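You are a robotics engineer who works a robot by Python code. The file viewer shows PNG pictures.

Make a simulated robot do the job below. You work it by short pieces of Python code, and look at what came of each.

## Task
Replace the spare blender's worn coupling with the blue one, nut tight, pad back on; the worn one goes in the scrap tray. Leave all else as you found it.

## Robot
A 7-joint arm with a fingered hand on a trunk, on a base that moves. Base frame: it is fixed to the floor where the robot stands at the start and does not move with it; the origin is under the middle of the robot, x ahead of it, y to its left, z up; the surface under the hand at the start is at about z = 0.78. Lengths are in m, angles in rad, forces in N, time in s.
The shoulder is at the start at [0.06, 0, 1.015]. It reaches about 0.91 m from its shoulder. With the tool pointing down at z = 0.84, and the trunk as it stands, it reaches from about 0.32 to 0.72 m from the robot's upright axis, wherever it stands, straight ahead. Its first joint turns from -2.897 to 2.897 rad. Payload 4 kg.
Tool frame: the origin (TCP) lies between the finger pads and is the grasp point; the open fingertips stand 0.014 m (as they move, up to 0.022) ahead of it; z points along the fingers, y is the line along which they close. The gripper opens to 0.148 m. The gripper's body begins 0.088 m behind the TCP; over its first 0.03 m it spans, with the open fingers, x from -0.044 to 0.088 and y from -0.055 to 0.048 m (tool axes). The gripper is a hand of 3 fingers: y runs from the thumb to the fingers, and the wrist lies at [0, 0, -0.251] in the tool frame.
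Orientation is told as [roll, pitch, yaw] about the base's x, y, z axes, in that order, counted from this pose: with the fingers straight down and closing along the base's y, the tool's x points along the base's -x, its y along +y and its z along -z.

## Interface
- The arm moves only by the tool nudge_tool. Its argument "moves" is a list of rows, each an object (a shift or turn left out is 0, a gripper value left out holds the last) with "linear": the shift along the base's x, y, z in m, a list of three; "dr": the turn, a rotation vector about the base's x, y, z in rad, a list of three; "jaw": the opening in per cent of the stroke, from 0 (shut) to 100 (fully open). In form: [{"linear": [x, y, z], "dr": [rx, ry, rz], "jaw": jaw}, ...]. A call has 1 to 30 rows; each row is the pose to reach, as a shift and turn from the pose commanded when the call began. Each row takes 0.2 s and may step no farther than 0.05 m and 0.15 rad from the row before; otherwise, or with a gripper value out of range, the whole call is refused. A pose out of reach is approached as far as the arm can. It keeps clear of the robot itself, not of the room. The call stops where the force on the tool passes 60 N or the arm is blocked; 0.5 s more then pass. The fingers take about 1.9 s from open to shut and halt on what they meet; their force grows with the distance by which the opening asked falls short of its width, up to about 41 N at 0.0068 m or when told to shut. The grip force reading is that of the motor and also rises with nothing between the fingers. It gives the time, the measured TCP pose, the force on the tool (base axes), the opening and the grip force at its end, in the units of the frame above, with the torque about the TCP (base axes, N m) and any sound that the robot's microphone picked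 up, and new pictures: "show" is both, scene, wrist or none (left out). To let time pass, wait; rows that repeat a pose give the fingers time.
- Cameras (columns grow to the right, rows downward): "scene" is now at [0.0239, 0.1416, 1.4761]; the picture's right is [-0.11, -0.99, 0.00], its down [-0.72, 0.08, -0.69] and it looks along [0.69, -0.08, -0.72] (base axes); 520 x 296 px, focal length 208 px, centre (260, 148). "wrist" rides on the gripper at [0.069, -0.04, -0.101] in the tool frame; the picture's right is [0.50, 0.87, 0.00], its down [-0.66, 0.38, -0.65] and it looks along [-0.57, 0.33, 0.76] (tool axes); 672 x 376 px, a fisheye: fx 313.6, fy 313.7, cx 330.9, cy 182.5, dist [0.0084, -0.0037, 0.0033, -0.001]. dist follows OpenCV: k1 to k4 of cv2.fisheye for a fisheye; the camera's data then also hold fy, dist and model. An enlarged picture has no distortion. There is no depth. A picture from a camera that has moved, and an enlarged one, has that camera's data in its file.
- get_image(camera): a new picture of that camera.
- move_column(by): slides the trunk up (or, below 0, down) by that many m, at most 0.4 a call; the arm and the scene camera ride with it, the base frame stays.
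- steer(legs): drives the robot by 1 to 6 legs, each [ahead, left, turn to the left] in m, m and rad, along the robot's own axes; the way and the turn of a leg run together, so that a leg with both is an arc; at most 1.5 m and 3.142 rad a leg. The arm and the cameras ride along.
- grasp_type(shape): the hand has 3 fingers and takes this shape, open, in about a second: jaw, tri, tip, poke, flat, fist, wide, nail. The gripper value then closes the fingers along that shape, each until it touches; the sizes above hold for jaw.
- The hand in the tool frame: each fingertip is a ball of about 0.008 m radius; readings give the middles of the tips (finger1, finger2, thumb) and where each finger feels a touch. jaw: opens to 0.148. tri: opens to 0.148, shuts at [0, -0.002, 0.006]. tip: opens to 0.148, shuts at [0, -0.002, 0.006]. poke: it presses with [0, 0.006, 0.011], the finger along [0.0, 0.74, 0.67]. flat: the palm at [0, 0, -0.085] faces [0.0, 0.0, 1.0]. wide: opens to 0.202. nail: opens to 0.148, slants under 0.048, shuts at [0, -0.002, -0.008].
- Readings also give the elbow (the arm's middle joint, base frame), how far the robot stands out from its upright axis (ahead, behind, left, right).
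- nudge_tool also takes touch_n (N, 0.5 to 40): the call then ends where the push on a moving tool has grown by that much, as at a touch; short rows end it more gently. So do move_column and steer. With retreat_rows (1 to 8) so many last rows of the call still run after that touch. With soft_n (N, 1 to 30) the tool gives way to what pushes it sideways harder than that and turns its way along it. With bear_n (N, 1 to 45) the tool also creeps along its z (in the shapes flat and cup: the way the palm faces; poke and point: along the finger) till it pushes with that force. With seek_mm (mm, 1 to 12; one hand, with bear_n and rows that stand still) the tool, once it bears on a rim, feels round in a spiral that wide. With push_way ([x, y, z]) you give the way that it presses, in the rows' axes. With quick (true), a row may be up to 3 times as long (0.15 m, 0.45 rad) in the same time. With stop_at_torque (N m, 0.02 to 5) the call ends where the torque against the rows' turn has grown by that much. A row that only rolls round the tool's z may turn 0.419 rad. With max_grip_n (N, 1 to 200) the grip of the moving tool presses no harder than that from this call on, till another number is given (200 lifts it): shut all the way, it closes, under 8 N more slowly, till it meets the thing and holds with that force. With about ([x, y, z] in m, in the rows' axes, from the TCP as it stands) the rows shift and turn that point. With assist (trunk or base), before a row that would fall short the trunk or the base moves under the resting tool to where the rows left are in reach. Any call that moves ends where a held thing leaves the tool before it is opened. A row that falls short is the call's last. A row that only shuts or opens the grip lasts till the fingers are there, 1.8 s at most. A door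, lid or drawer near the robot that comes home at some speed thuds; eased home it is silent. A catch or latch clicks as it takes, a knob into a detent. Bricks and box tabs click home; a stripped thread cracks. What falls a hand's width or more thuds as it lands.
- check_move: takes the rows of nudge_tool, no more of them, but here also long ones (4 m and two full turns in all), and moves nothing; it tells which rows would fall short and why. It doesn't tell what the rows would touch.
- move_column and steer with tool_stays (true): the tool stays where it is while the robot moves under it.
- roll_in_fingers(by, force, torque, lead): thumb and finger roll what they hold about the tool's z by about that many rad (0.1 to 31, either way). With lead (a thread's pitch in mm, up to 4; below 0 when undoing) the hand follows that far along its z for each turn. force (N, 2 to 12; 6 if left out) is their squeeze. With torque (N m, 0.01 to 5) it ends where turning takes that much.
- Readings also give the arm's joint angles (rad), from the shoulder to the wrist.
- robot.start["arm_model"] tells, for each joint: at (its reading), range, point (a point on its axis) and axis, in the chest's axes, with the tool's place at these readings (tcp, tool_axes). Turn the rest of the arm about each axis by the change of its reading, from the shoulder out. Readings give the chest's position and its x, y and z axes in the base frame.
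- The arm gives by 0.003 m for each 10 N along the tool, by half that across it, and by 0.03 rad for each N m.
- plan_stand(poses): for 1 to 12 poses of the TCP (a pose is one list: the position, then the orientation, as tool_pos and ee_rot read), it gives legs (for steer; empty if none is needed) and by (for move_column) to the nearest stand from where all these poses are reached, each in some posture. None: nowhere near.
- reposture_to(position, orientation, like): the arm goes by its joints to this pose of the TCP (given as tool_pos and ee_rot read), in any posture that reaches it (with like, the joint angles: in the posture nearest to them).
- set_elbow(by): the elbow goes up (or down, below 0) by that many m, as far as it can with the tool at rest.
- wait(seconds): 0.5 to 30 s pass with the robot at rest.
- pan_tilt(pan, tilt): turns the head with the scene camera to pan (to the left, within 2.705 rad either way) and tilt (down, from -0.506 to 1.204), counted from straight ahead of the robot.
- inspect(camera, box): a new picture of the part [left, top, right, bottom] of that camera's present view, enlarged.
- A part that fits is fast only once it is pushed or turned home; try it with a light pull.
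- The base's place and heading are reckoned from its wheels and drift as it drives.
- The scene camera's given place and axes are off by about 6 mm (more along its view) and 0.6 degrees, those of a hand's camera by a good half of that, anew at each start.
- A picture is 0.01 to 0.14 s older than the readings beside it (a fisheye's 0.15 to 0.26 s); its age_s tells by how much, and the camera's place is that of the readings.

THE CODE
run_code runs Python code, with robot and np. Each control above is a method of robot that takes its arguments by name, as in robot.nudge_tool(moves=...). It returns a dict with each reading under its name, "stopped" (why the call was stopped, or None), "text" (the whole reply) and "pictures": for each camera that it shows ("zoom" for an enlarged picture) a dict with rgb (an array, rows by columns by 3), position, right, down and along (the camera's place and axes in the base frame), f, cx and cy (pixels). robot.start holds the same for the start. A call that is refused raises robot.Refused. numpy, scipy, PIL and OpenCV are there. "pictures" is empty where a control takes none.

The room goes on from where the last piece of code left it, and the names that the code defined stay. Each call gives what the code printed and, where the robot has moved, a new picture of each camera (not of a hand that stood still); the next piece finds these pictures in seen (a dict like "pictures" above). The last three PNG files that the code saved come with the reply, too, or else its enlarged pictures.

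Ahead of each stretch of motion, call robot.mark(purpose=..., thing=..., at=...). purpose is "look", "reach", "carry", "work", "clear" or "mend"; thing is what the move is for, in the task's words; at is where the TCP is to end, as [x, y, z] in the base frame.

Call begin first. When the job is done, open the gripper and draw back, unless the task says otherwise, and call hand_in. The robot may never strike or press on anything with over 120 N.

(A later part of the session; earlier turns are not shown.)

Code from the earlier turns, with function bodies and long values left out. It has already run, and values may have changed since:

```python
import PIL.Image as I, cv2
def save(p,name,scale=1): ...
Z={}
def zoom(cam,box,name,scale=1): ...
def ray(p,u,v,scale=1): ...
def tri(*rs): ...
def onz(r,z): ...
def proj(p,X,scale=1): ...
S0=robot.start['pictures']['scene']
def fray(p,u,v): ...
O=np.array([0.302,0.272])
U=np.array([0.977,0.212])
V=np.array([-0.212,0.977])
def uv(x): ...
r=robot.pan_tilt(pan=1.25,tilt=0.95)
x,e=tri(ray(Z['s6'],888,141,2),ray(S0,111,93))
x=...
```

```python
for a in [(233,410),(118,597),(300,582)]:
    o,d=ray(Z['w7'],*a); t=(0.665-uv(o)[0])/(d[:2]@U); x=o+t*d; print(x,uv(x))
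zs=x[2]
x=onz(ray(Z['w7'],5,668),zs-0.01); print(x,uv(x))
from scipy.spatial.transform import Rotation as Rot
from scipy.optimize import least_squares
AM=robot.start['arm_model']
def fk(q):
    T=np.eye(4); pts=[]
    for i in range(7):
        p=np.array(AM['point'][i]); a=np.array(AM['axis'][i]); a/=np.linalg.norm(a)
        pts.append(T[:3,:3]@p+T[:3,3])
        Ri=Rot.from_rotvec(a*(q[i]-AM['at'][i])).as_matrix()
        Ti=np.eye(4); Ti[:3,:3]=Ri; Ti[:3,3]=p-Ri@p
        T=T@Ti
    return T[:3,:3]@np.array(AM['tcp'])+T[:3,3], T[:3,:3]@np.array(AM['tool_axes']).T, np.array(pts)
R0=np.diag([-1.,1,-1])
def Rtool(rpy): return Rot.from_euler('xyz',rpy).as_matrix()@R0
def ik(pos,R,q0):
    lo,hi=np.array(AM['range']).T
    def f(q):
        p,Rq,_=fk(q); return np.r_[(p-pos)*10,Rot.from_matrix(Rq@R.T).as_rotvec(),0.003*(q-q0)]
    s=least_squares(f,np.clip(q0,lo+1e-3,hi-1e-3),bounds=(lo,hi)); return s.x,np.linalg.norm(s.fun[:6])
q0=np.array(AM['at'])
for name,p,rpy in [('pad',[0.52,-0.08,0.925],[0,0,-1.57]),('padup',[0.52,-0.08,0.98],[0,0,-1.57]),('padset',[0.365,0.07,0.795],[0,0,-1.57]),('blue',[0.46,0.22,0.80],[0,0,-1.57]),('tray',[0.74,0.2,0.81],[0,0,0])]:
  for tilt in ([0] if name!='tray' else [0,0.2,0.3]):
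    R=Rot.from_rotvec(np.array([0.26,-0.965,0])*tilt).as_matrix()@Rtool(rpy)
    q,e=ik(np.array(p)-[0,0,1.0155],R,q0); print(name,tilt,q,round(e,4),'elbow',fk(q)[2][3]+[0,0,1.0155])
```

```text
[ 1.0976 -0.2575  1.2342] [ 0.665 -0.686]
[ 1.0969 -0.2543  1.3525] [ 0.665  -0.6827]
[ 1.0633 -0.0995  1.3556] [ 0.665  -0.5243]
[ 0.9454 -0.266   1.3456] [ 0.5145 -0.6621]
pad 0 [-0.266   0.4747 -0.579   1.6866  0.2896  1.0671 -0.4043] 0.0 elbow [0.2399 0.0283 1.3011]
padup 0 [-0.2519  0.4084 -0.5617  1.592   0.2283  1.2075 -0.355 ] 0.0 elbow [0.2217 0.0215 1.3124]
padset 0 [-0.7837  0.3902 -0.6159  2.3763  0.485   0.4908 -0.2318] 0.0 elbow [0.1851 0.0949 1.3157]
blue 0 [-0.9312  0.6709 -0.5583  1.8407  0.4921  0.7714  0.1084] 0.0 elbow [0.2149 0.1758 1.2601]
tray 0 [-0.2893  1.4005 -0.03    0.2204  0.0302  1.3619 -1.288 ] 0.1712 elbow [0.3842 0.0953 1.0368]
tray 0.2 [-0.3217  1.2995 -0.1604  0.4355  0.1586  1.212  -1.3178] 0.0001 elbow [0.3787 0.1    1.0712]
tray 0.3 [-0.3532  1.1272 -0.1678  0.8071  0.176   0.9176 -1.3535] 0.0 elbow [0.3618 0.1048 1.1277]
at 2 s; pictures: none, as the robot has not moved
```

```python
def xy(u,v): return O+u*U+v*V
def leg(cur,tgt):
    d=np.array(tgt[:2])-cur[:2]; c,s=np.cos(cur[2]),np.sin(cur[2]); d=np.array([c*d[0]+s*d[1],-s*d[0]+c*d[1]]); th=tgt[2]-cur[2]
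    Vm=np.array([[np.sin(th)/th,-(1-np.cos(th))/th],[(1-np.cos(th))/th,np.sin(th)/th]])
    return [float(x) for x in np.linalg.solve(Vm,d)]+[float(th)]
cur=np.array(r['robot x, y, heading']); W1=np.r_[xy(-0.25,0.27),-0.68]
robot.mark(purpose="reach",thing="the spare blender, from the bench's left end",at=[0.69,0.21,1.114])
robot.pan_tilt(pan=-0.1,tilt=0.85)
L=leg(cur,W1); print(L,W1)
r=robot.steer(legs=[L]); print(r['text']); print(uv(r['robot x, y, heading']))
```

```text
[-0.16652564142485698, 0.4624125092170763, -0.679] [ 0.0005  0.4828 -0.68  ]
time_s: 7.9
tool_pos: [0.2558, 0.1775, 1.114]
ee_rot: [0.0, -0.001, -0.652]
wrist_force: [0.0, 1.3, -0.7]
moment: [0.02, 0.01, 0.02]
grip_width: 0.1479
grasp_force: 0.1
shape: jaw
fingertips: [[0.0707, 0.0409, 0.0061], [-0.0708, 0.0414, 0.0059], [-0.0001, -0.082, 0.0062]]
joint angles: [-0.115, -0.079, -0.325, 1.723, -0.024, 1.494, -1.777]
elbow: [0.0407, 0.4233, 1.3511]
trunk travel left (down, up): [-0.45, 0.14]
robot x, y, heading: [-0.0054, 0.4725, -0.65]
stands out: [0.47, 0.291, 0.327, 0.31]
chest position: [-0.0035, 0.4763, 1.0154]
chest axes: [[0.7942, -0.6076, 0.0001], [0.6076, 0.7942, -0.0001], [0.0, 0.0001, 1.0]]
head pan, tilt: [-0.101, 0.85]
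[-0.2578  0.2611]
at 8 s; pictures: scene, wrist
```

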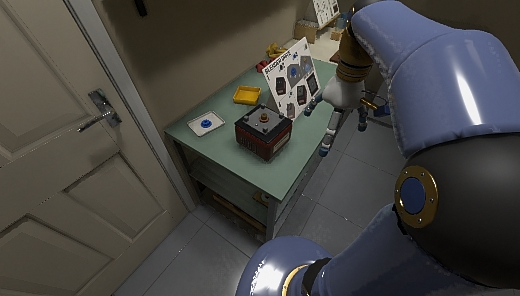

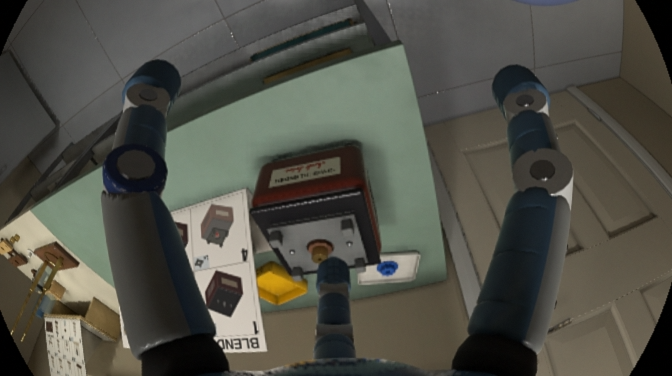

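```python
zoom('scene',[250,38,338,122],'s7',2)
zoom('scene',[215,72,290,118],'s8',2)
zoom('wrist',[240,245,320,320],'w9')
for n,a in [('bench FL',(279,201)),('bench BL',(165,129))]:
    x=onz(ray(seen['scene'],*a),0.78); print(n,x,uv(x))
```

```text
s7 (296, 520, 3) {'position': array([0.1006, 0.5759, 1.4724]), 'right': array([-0.6844, -0.7291,  0.0001]), 'down': array([-0.5475,  0.5138, -0.6605]), 'along': array([ 0.4815, -0.4521, -0.7508]), 'f': np.float64(731.2), 'cx': np.float64(140.2), 'cy': np.float64(387.6), 'age_s': np.float64(0.043)}
s8 (296, 520, 3) {'position': array([0.1006, 0.5759, 1.4724]), 'right': array([-0.6844, -0.7291,  0.0001]), 'down': array([-0.5475,  0.5138, -0.6605]), 'along': array([ 0.4815, -0.4521, -0.7508]), 'f': np.float64(1335.2), 'cx': np.float64(308.3), 'cy': np.float64(489.0), 'age_s': np.float64(0.043)}
w9 (672, 672, 3) {'position': array([0.177 , 0.1879, 1.2144]), 'right': array([ 0.1287,  0.9916, -0.0008]), 'down': array([ 0.7505, -0.0968,  0.6538]), 'along': array([ 0.6483, -0.0847, -0.7567]), 'f': np.float64(2368.7), 'cx': np.float64(755.4), 'cy': np.float64(-474.7), 'age_s': np.float64(0.161)}
bench FL [0.3107 0.284  0.78  ] [0.011  0.0099]
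bench BL [0.9481 0.4101 0.78  ] [ 0.6605 -0.0021]
at 8 s; pictures: s7.png, s8.png, w9.png
```

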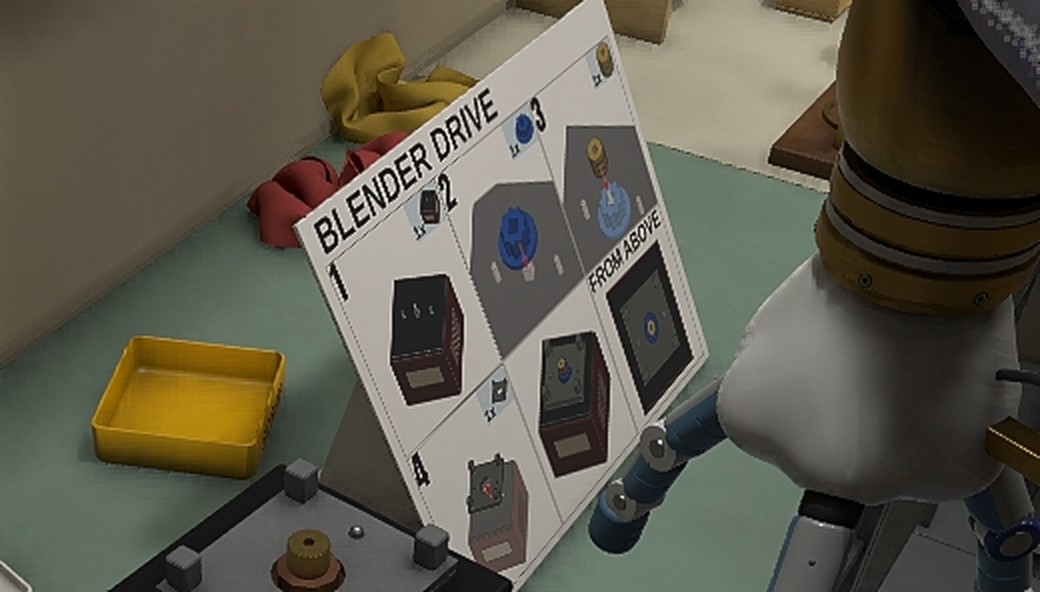

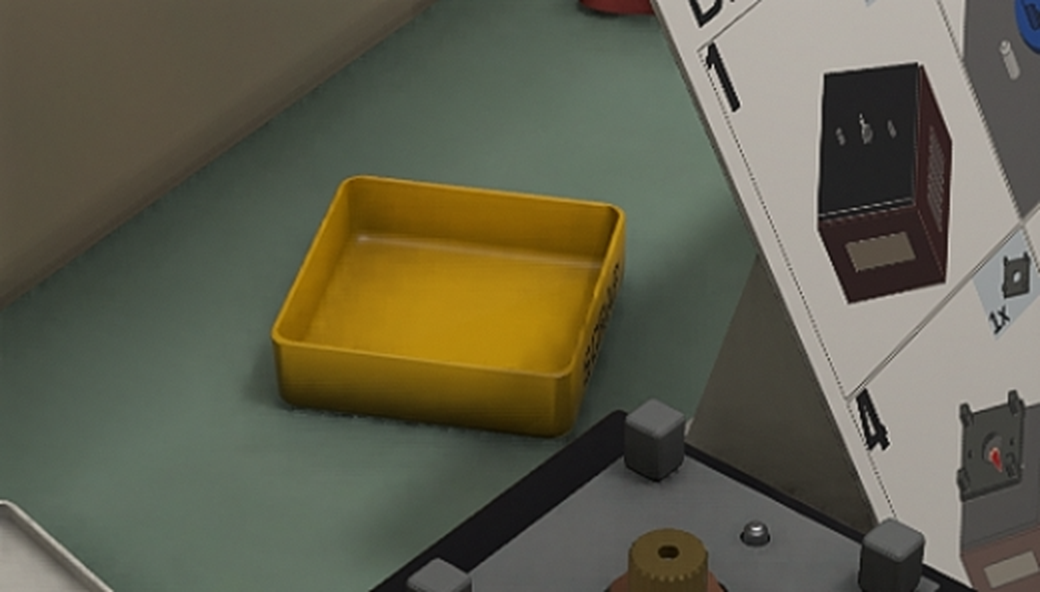

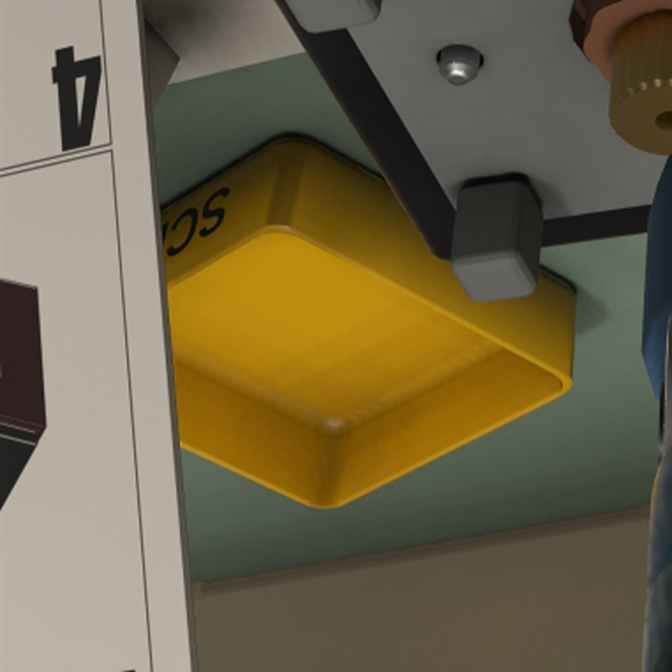

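```python
C=[onz(ray(Z['s8'],*a,2),0.815) for a in [(345,175),(628,205),(572,378),(272,340)]]
print([uv(c) for c in C],uv(np.mean(C,0)))
print(tri(ray(Z['s8'],572,376,2),ray(Z['w9'],277,228)))
cur=np.array(r['robot x, y, heading']); W2=np.r_[xy(0.29,0.325),-1.357]
L=leg(cur,W2); print(L,W2)
r=robot.steer(legs=[L]); print(r['text']); print(uv(r['robot x, y, heading']))
```

```text
[array([ 0.5662, -0.4605]), array([ 0.4488, -0.5124]), array([ 0.3963, -0.3952]), array([ 0.5139, -0.3459])] [ 0.4813 -0.4285]
(array([ 0.7779, -0.0347,  0.8129]), [0.0013, 0.0013])
[0.13260858028430214, 0.547337684448828, -0.707] [ 0.5164  0.651  -1.357 ]
time_s: 11.3
tool_pos: [0.5178, 0.2518, 1.1145]
ee_rot: [-0.001, 0.0, -1.356]
wrist_force: [0.2, 0.7, -0.1]
moment: [-0.02, 0.0, 0.02]
grip_width: 0.1479
grasp_force: 0.1
shape: jaw
fingertips: [[0.0707, 0.0409, 0.0061], [-0.0708, 0.0414, 0.0059], [-0.0001, -0.082, 0.0062]]
joint angles: [-0.115, -0.079, -0.325, 1.723, -0.026, 1.494, -1.777]
elbow: [0.5154, 0.5792, 1.3527]
trunk travel left (down, up): [-0.45, 0.14]
robot x, y, heading: [0.5131, 0.647, -1.356]
stands out: [0.47, 0.303, 0.327, 0.325]
chest position: [0.5109, 0.6466, 1.0151]
chest axes: [[0.2128, -0.9771, 0.0003], [0.9771, 0.2128, 0.0002], [-0.0002, 0.0003, 1.0]]
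head pan, tilt: [-0.101, 0.85]
[0.2857 0.3216]
at 11 s; pictures: scene, wrist
```

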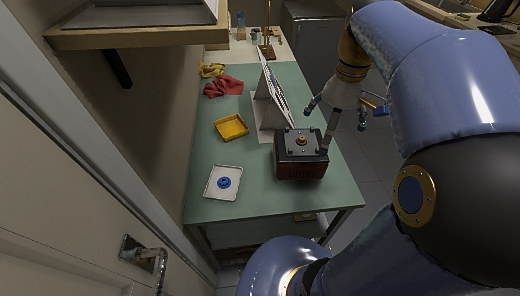

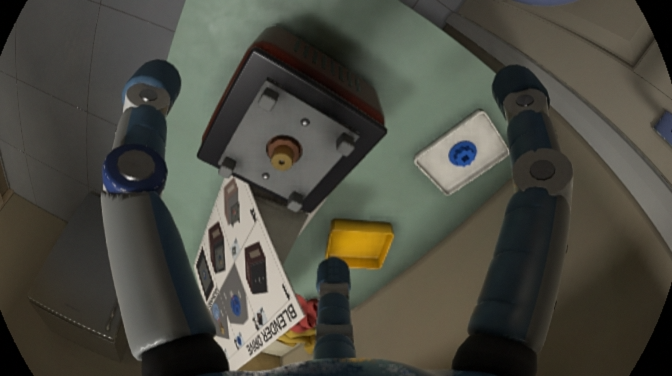

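```python
S1=seen['scene']; WW1=seen['wrist']; ST1=r
zoom('scene',[262,120,342,168],'s9',2)
zoom('wrist',[205,70,375,225],'w10')
zoom('scene',[190,105,280,210],'s10',2)
```

```text
s9 (296, 520, 3) {'position': array([0.655 , 0.6566, 1.4725]), 'right': array([-0.9935, -0.1134, -0.0002]), 'down': array([-0.085 ,  0.7457, -0.6608]), 'along': array([ 0.0751, -0.6565, -0.7506]), 'f': np.float64(1279.6), 'cx': np.float64(1.0), 'cy': np.float64(172.7), 'age_s': np.float64(0.024)}
w10 (672, 672, 3) {'position': array([0.4612, 0.3109, 1.2138]), 'right': array([ 0.7394,  0.6733, -0.0007]), 'down': array([ 0.5095, -0.5589,  0.6543]), 'along': array([ 0.4401, -0.484 , -0.7563]), 'f': np.float64(1135.2), 'cx': np.float64(504.0), 'cy': np.float64(479.3), 'age_s': np.float64(0.175)}
s10 (296, 520, 3) {'position': array([0.655 , 0.6566, 1.4725]), 'right': array([-0.9935, -0.1134, -0.0002]), 'down': array([-0.085 ,  0.7457, -0.6608]), 'along': array([ 0.0751, -0.6565, -0.7506]), 'f': np.float64(584.9), 'cx': np.float64(330.5), 'cy': np.float64(121.2), 'age_s': np.float64(0.024)}
at 11 s; pictures: s9.png, w10.png, s10.png
```

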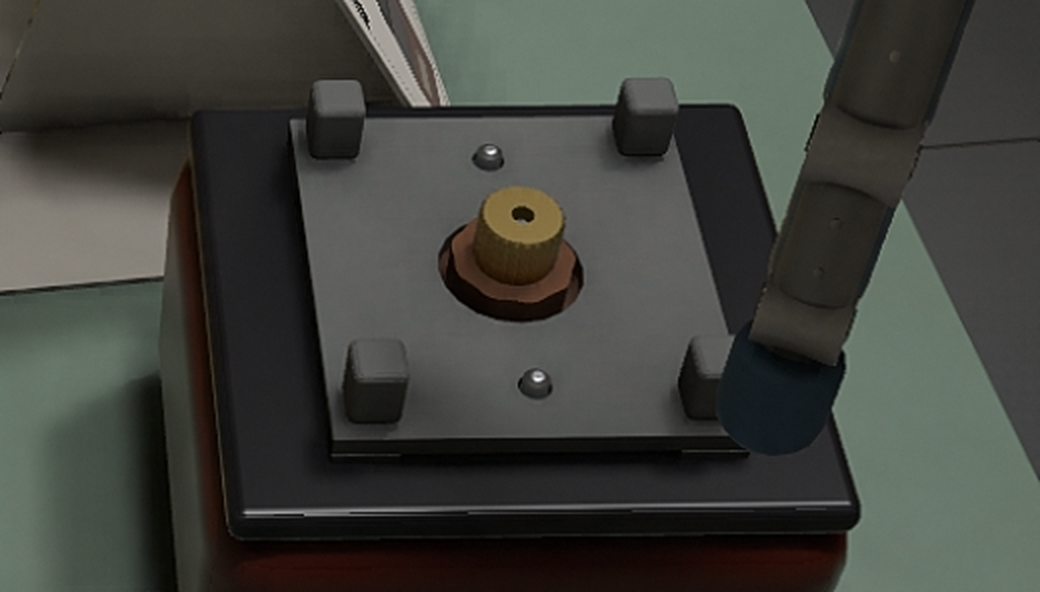

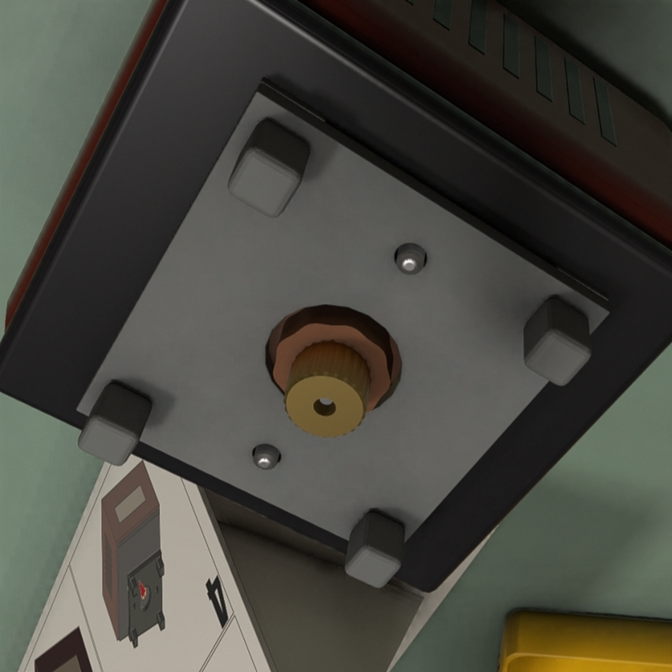

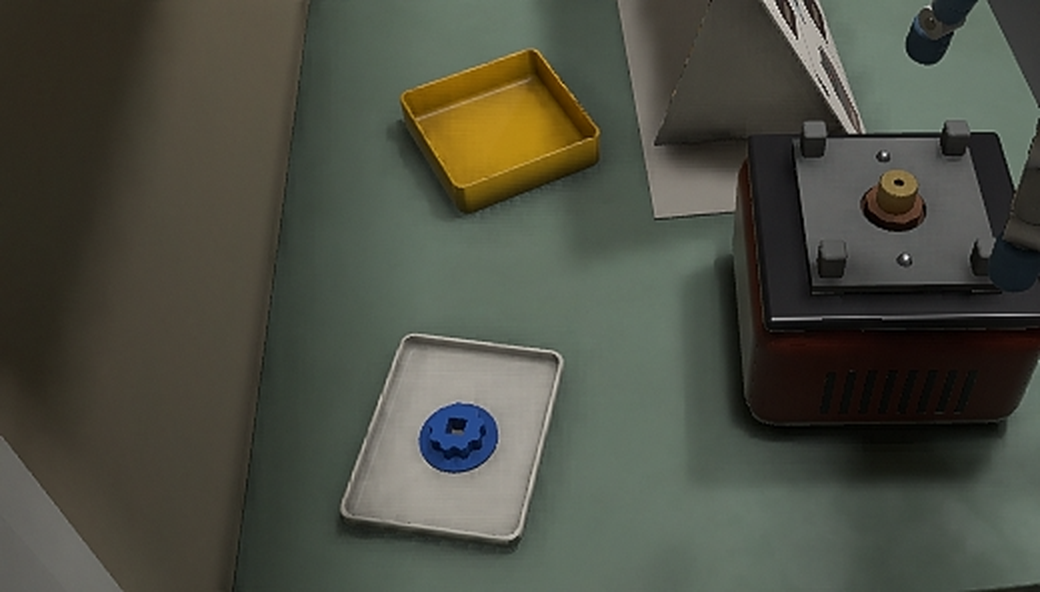

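```python
zoom('wrist',[432,122,492,182],'w11')
zoom('wrist',[250,112,320,188],'w12')
zoom('scene',[196,160,256,205],'s11',2)
```

```text
w11 (672, 672, 3) {'position': array([0.4612, 0.3109, 1.2138]), 'right': array([ 0.7394,  0.6733, -0.0007]), 'down': array([ 0.5095, -0.5589,  0.6543]), 'along': array([ 0.4401, -0.484 , -0.7563]), 'f': np.float64(2506.8), 'cx': np.float64(-797.6), 'cy': np.float64(606.9), 'age_s': np.float64(0.175)}
w12 (672, 672, 3) {'position': array([0.4612, 0.3109, 1.2138]), 'right': array([ 0.7394,  0.6733, -0.0007]), 'down': array([ 0.5095, -0.5589,  0.6543]), 'along': array([ 0.4401, -0.484 , -0.7563]), 'f': np.float64(2506.8), 'cx': np.float64(715.5), 'cy': np.float64(606.3), 'age_s': np.float64(0.175)}
s11 (296, 520, 3) {'position': array([0.655 , 0.6566, 1.4725]), 'right': array([-0.9935, -0.1134, -0.0002]), 'down': array([-0.085 ,  0.7457, -0.6608]), 'along': array([ 0.0751, -0.6565, -0.7506]), 'f': np.float64(1364.9), 'cx': np.float64(483.6), 'cy': np.float64(-78.9), 'age_s': np.float64(0.024)}
at 11 s; pictures: w11.png, w12.png, s11.png
```

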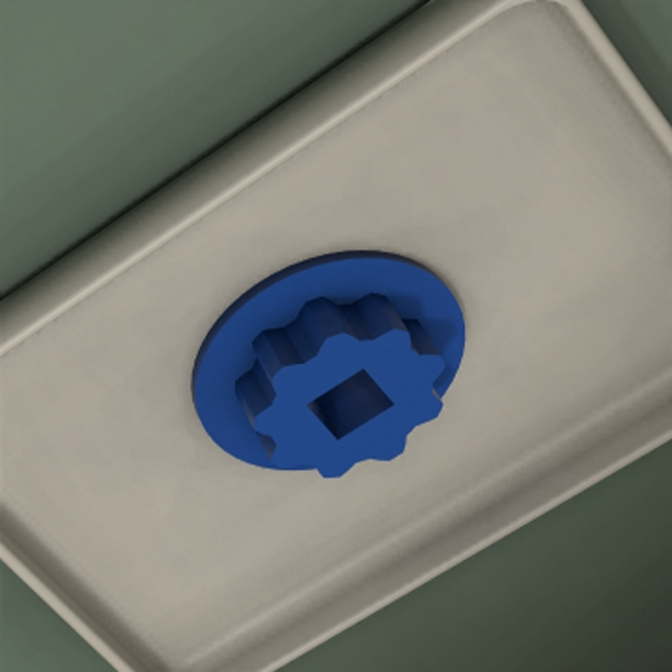

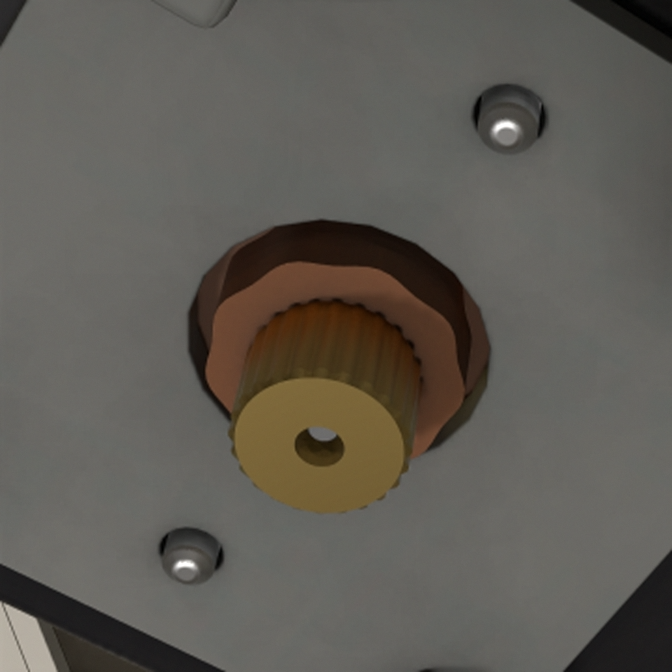

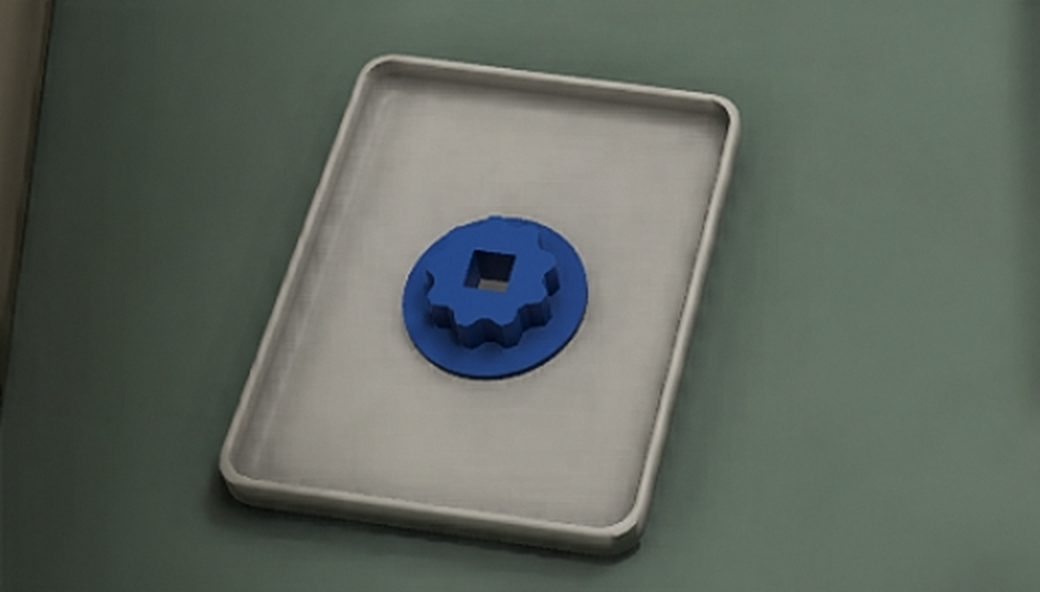

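```python
for n,a,b in [('nut',(522,214),(324,406)),('pinFar',(491,151),(264,461)),('pinNear',(538,377),(409,264)),('pad nearL',(332,441),(609,313)),('pad farL',(290,120),(404,560)),('pinholeFar',(488,157),(266,456)),('pinholeNear',(536,383),(410,258)),('post farL',(337,92),(373,565)),('post farR',(649,90),(107,438)),('post nearL',(377,356),(558,357)),('padbot nearL',(332,457),(606,299))]:
    print(n,tri(ray(Z['s9'],*a,2),ray(Z['w10'],*b)))
for a,b in [((516,254),(308,403)),((472,250),(339,439)),((465,288),(393,405)),((510,292),(362,369))]:
    print('sq',tri(ray(Z['s11'],*a,2),ray(Z['w11'],*b)))
from PIL import ImageDraw
def topview(p,c,z,half,name=None,N=800,grid=0.01):
    # up = -y (away from robot), left = +x
    s=2*half/N
    jj,ii=np.meshgrid(np.arange(N),np.arange(N))
    X=np.stack([c[0]-(jj-N/2)*s,c[1]+(ii-N/2)*s,np.full(jj.shape,z)],-1)-p['position']
    zz=X@p['along']; mu=p['cx']+p['f']*(X@p['right'])/zz; mv=p['cy']+p['f']*(X@p['down'])/zz
    im=cv2.remap(np.asarray(p['rgb']),mu.astype('f4'),mv.astype('f4'),cv2.INTER_CUBIC)
    im=I.fromarray(im); d=ImageDraw.Draw(im)
    if grid:
      for g in np.arange(np.ceil((c[0]-half)/grid),np.floor((c[0]+half)/grid)+1)*grid:
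        j=N/2-(g-c[0])/s; d.line([(j,0),(j,10)],fill=(255,255,0)); d.text((j+2,10),'%.3f'%g,fill=(255,255,0))
      for g in np.arange(np.ceil((c[1]-half)/grid),np.floor((c[1]+half)/grid)+1)*grid:
        i=N/2+(g-c[1])/s; d.line([(0,i),(10,i)],fill=(255,255,0)); d.text((12,i-5),'%.3f'%g,fill=(255,255,0))
    if name: im.save(name)
    return im
for n,a in [('padc',(259,92)),('padc',(609,313)),('padc',(404,560)),('padc',(77,410))]:
    print(n,onz(ray(Z['w10'],*a),0.918))
topview(Z['w10'],[0.553,0.12],0.918,0.1,'t1.png',grid=0.02)
topview(Z['s10'],[0.72,0.15],0.78,0.28,'t2.png',grid=0.05)
```

```text
nut (array([0.5631, 0.116 , 0.9331]), [0.0001, 0.0001])
pinFar (array([0.5689, 0.0697, 0.9137]), [0.0004, 0.0004])
pinNear (array([0.5567, 0.1636, 0.9152]), [0.0, 0.0])
pad nearL (array([0.6147, 0.1908, 0.9118]), [0.0004, 0.0004])
pad farL (array([0.6318, 0.069 , 0.9192]), [0.0001, 0.0001])
pinholeFar (array([0.5693, 0.0693, 0.9105]), [0.0002, 0.0002])
pinholeNear (array([0.5567, 0.1637, 0.9124]), [0.0003, 0.0003])
post farL (array([0.6183, 0.0694, 0.932 ]), [0.0006, 0.0006])
post farR (array([0.5215, 0.0528, 0.9272]), [0.0009, 0.0009])
post nearL (array([0.6042, 0.1775, 0.9333]), [0.0005, 0.0005])
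padbot nearL (array([0.614 , 0.1908, 0.9046]), [0.0003, 0.0003])
sq (array([0.8357, 0.2378, 0.7951]), [0.0002, 0.0002])
sq (array([0.8492, 0.2372, 0.7944]), [0.0004, 0.0004])
sq (array([0.8483, 0.25  , 0.7951]), [0.001, 0.001])
sq (array([0.8348, 0.2506, 0.7961]), [0.0008, 0.0008])
padc [0.4934 0.1784 0.918 ]
padc [0.6118 0.1929 0.918 ]
padc [0.6326 0.0679 0.918 ]
padc [0.5098 0.0496 0.918 ]
at 11 s; pictures: t1.png, t2.png
```

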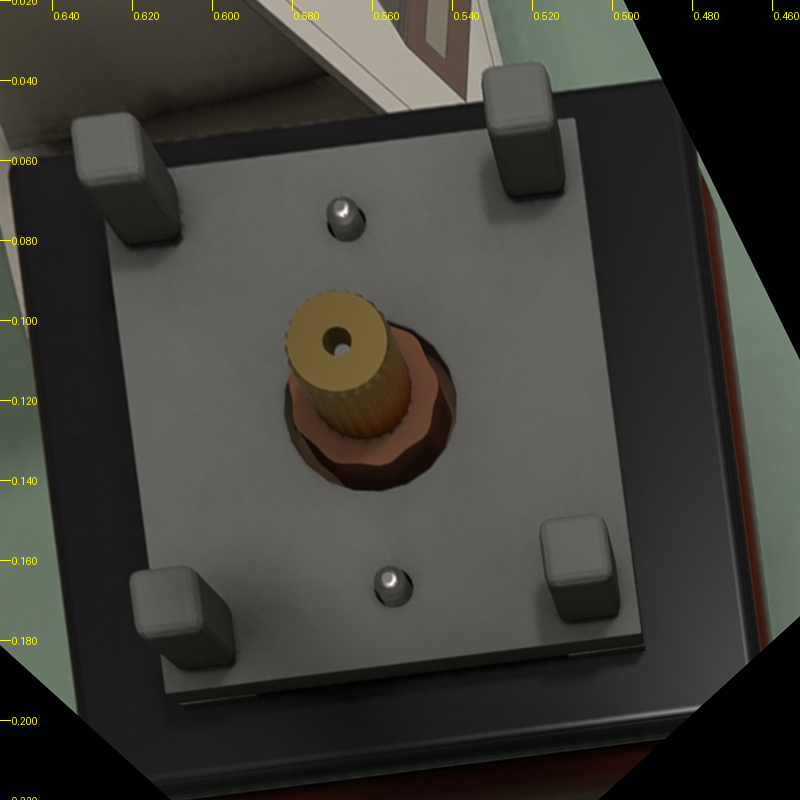

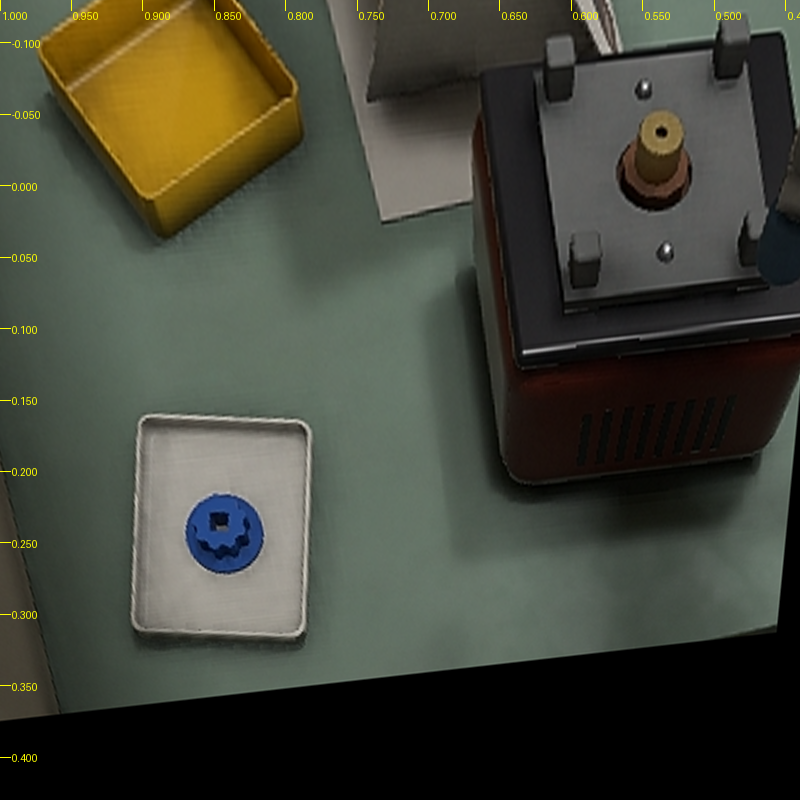

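```python
zoom('scene',[290,70,400,165],'s12',2)
def planeview(p,c,ex,ey,half,name=None,N=800,grid=0.01):
    s=2*half/N
    jj,ii=np.meshgrid(np.arange(N),np.arange(N))
    X=np.array(c)+((jj-N/2)*s)[...,None]*ex+((ii-N/2)*s)[...,None]*ey-p['position']
    zz=X@p['along']; mu=p['cx']+p['f']*(X@p['right'])/zz; mv=p['cy']+p['f']*(X@p['down'])/zz
    im=I.fromarray(cv2.remap(np.asarray(p['rgb']),mu.astype('f4'),mv.astype('f4'),cv2.INTER_CUBIC)); d=ImageDraw.Draw(im)
    for g in np.arange(-np.floor(half/grid),np.floor(half/grid)+1)*grid:
        j=N/2+g/s; d.line([(j,0),(j,10)],fill=(255,255,0)); d.text((j+2,10),'%.0f'%(g*1000),fill=(255,255,0))
        d.line([(0,j),(10,j)],fill=(255,255,0)); d.text((12,j-5),'%.0f'%(g*1000),fill=(255,255,0))
    if name: im.save(name)
    return im
Rt=Rtool(r['ee_rot']); Pt=np.array(r['tool_pos'])
zoom('wrist',[470,55,590,330],'w13')
er=Rt@np.array([0,-1,0.]); 
planeview(Z['s12'],Pt+er*0.05+Rt[:,2]*-0.04,er,Rt[:,2],0.07,'t1.png')
er=Rt@np.array([0.866,0.5,0.]);
planeview(Z['w13'],Pt+er*0.05+Rt[:,2]*-0.04,er,Rt[:,2],0.07,'t2.png')
save(Z['s12'],'s12.png',2)
```

```text
s12 (296, 520, 3) {'position': array([0.655 , 0.6566, 1.4725]), 'right': array([-0.9935, -0.1134, -0.0002]), 'down': array([-0.085 ,  0.7457, -0.6608]), 'along': array([ 0.0751, -0.6565, -0.7506]), 'f': np.float64(646.5), 'cx': np.float64(-4.8), 'cy': np.float64(243.0), 'age_s': np.float64(0.024)}
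w13 (672, 672, 3) {'position': array([0.4612, 0.3109, 1.2138]), 'right': array([ 0.7394,  0.6733, -0.0007]), 'down': array([ 0.5095, -0.5589,  0.6543]), 'along': array([ 0.4401, -0.484 , -0.7563]), 'f': np.float64(534.1), 'cx': np.float64(-111.8), 'cy': np.float64(306.5), 'age_s': np.float64(0.175)}
at 11 s; pictures: t1.png, t2.png, s12.png
```

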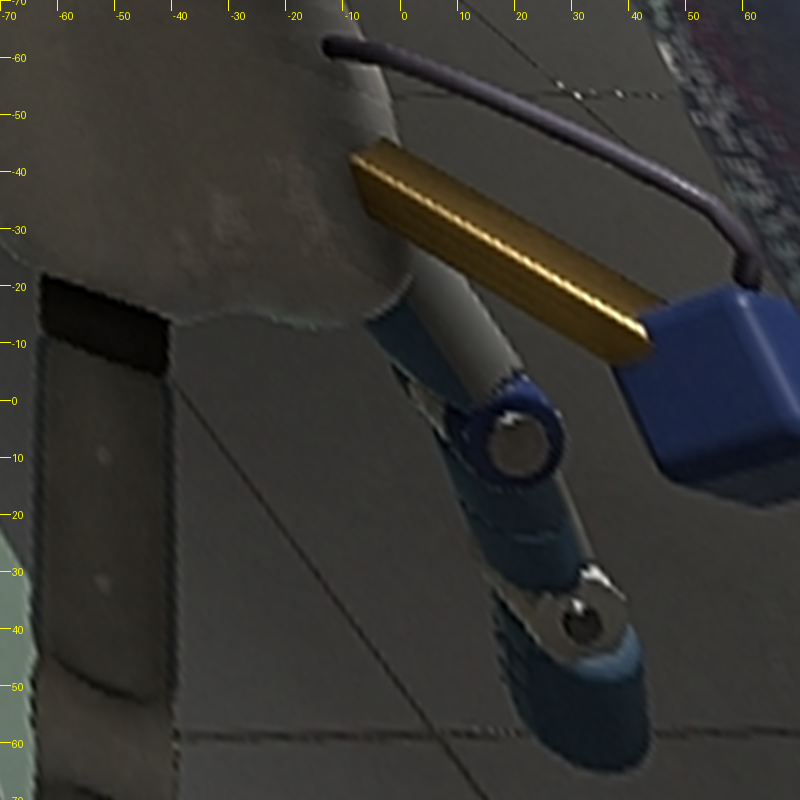

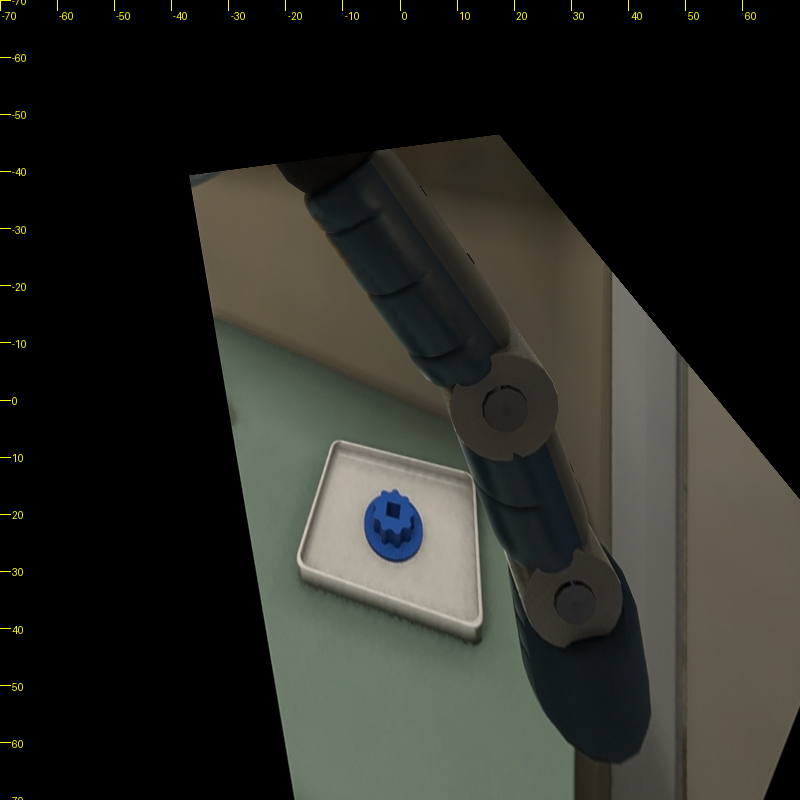

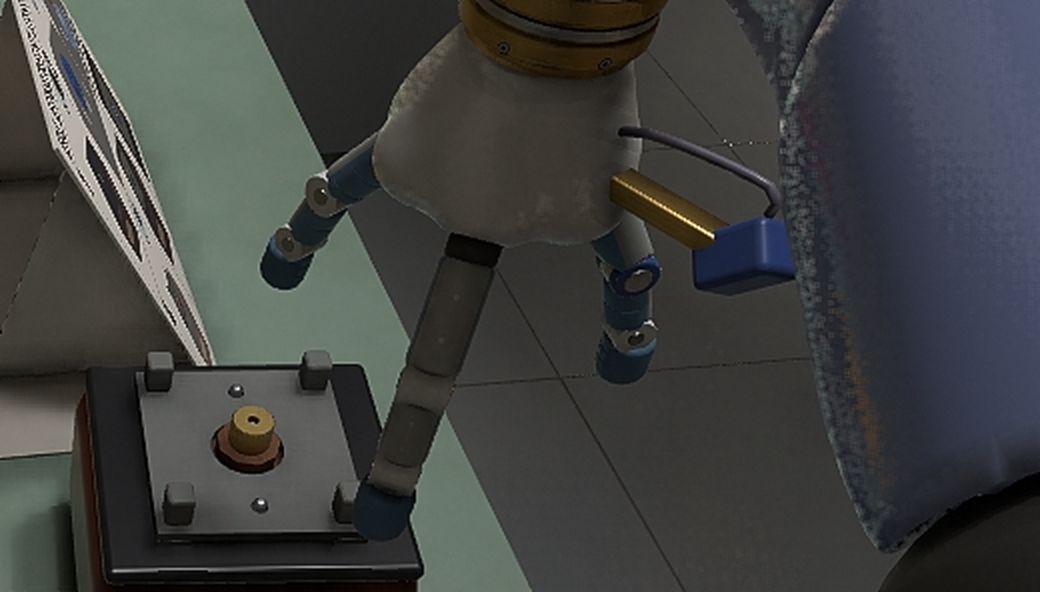

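```python
from scipy.interpolate import PchipInterpolator
LAST=r
def state(): return np.array(LAST['tool_pos']),Rtool(LAST['ee_rot'])
def Ryaw(y): return Rtool([0,0,y])
CMD=None
def path(wps,vmax=0.035,wmax=0.13,jaw=None,nmin=2,jaw_span=(0,1)):
    """wps: list of (pos,R). Smooth rows through the waypoints from the commanded pose."""
    p0,Rs=CMD if CMD is not None else state()
    K=[np.zeros(6)]+[np.r_[np.array(p)-p0,Rot.from_matrix(R@Rs.T).as_rotvec()] for p,R in wps]; K=np.array(K)
    seg=np.maximum(np.linalg.norm(np.diff(K[:,:3],axis=0),axis=1)/vmax,np.linalg.norm(np.diff(K[:,3:],axis=0),axis=1)/wmax)+1e-6
    s=np.r_[0,np.cumsum(seg)]; f=PchipInterpolator(s,K)
    n=max(nmin,int(np.ceil(s[-1]))+1)
    while True:
        w=np.ones(n)
        if n>=4: w[0]=0.5; w[-1]=0.4; w[-2]=0.8
        t=np.cumsum(w)/w.sum()*s[-1]; Q=f(t); D=np.diff(np.vstack([np.zeros(6),Q]),axis=0)
        if np.linalg.norm(D[:,:3],axis=1).max()<0.049 and np.linalg.norm(D[:,3:],axis=1).max()<0.148: break
        n+=1
    rows=[{'linear':[float(x) for x in q[:3]],'dr':[float(x) for x in q[3:]]} for q in Q]
    if jaw is not None:
        j0,j1=jaw
        for i,row in enumerate(rows):
            a=np.clip(((i+1)/n-jaw_span[0])/(jaw_span[1]-jaw_span[0]),0,1); row['jaw']=float(j0+(j1-j0)*a)
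    return rows
def brief(r,extra=()):
    for k in ('time_s','stopped','tool_pos','ee_rot','wrist_force','moment','grip_width','grasp_force','fingertips','joint angles')+tuple(extra): print(k,r.get(k))
    known={'stopped','text','time_s','tool_pos','ee_rot','wrist_force','moment','grip_width','grasp_force','shape','fingertips','joint angles','elbow','trunk travel left (down, up)','robot x, y, heading','stands out','chest position','chest axes','head pan, tilt','pictures'}
    for k in r:
        if k not in known: print(k,r[k])
    for l in r['text'].split('\n'):
        if l.split(':')[0] not in r: print('>>',l)
def run(rows,**kw):
    global LAST,CMD
    p0,Rs=CMD if CMD is not None else state()
    r=robot.nudge_tool(moves=rows,**kw); LAST=r
    if r['stopped'] or any(k in kw for k in ('bear_n','soft_n')): CMD=None
    else: CMD=(p0+np.array(rows[-1].get('linear',[0,0,0])),Rot.from_rotvec(rows[-1].get('dr',[0,0,0])).as_matrix()@Rs)
    brief(r); return r
YP=-np.pi+0.128
hov=np.array([0.560,0.119,0.985])
rows=path([(hov,Ryaw(YP))],jaw=(100,82))
print(len(rows),robot.check_move(moves=rows)['text'])
robot.mark(purpose="reach",thing="the pad",at=[0.562,0.116,0.915])
LAST=robot.grasp_type(shape='wide'); brief(LAST)
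r=run(path([(hov,Ryaw(YP))],jaw=(100,82)))
```

```text
14 every row is in reach
fingertips at the last pose, as now bent (base frame): [[0.635, 0.088, 0.979], [0.494, 0.069, 0.979], [0.549, 0.2, 0.979]]
time_s 12.2
stopped None
tool_pos [0.5179, 0.2515, 1.1144]
ee_rot [-0.001, 0.0, -1.356]
wrist_force [0.2, 0.2, 0.3]
moment [0.03, -0.03, 0.01]
grip_width 0.2016
grasp_force 0.0
fingertips [[0.0952, 0.0549, -0.0107], [-0.095, 0.0552, -0.0117], [0.0005, -0.1088, -0.0139]]
joint angles [-0.115, -0.079, -0.325, 1.723, -0.026, 1.494, -1.777]
time_s 15.5
stopped None
tool_pos [0.559, 0.1196, 0.9832]
ee_rot [0.0, -0.004, -3.016]
wrist_force [0.0, 0.1, -0.5]
moment [0.02, -0.01, 0.0]
grip_width 0.1642
grasp_force 0.1
fingertips [[0.0781, 0.0454, 0.0011], [-0.0779, 0.044, 0.0007], [-0.0002, -0.0901, 0.0009]]
joint angles [-0.162, 0.391, -0.396, 1.567, 0.154, 1.216, -0.171]
joints allow a turn about the tool's z of [3.84, -2.967]
at 15 s; pictures: scene, wrist
```

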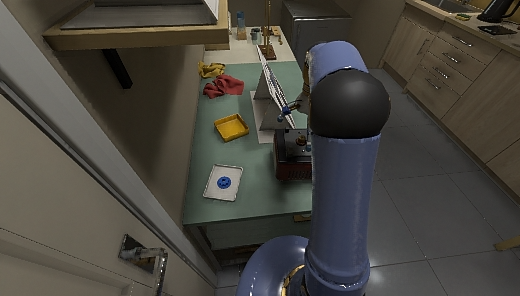

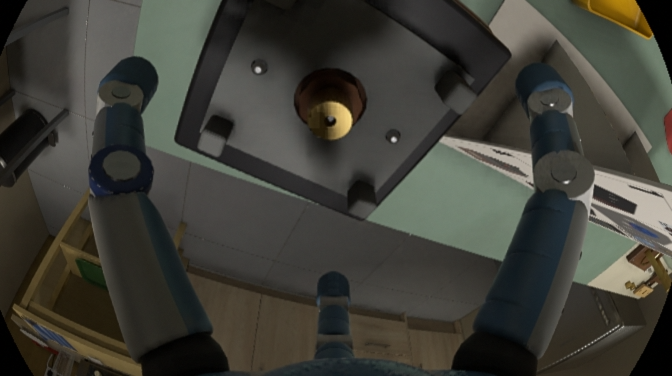

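```python
zoom('wrist',[235,35,425,160],'w14'); Z['w14']['tool']=state()
zoom('wrist',[185,0,490,220],'w15'); Z['w15']['tool']=state()
for k in ('w10','w11','w12'): Z[k]['tool']=(np.array(ST1['tool_pos']),Rtool(ST1['ee_rot']))
for k in ('w1','w2','w5','w6'): Z[k]['tool']=(np.array(robot.start['tool_pos']),Rtool(robot.start['ee_rot']))
def bright(name,g=0.6,scale=1.5):
    a=np.asarray(Z[name]['rgb'])/255.; im=I.fromarray((255*a**g).astype('uint8')); im=im.resize((int(im.width*scale),int(im.height*scale)),I.LANCZOS); im.save(name+'.png')
bright('w14'); bright('w15'); bright('w10')
```

```text
w14 (672, 672, 3) {'position': array([0.6206, 0.1665, 1.0846]), 'right': array([ 0.6054, -0.7959, -0.0043]), 'down': array([-0.5988, -0.4591,  0.6562]), 'along': array([-0.5243, -0.3948, -0.7546]), 'f': np.float64(994.1), 'cx': np.float64(339.2), 'cy': np.float64(632.5), 'age_s': np.float64(0.182)}
w15 (672, 672, 3) {'position': array([0.6206, 0.1665, 1.0846]), 'right': array([ 0.6054, -0.7959, -0.0043]), 'down': array([-0.5988, -0.4591,  0.6562]), 'along': array([-0.5243, -0.3948, -0.7546]), 'f': np.float64(556.4), 'cx': np.float64(318.3), 'cy': np.float64(502.0), 'age_s': np.float64(0.182)}
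at 15 s; pictures: w14.png, w15.png, w10.png
```

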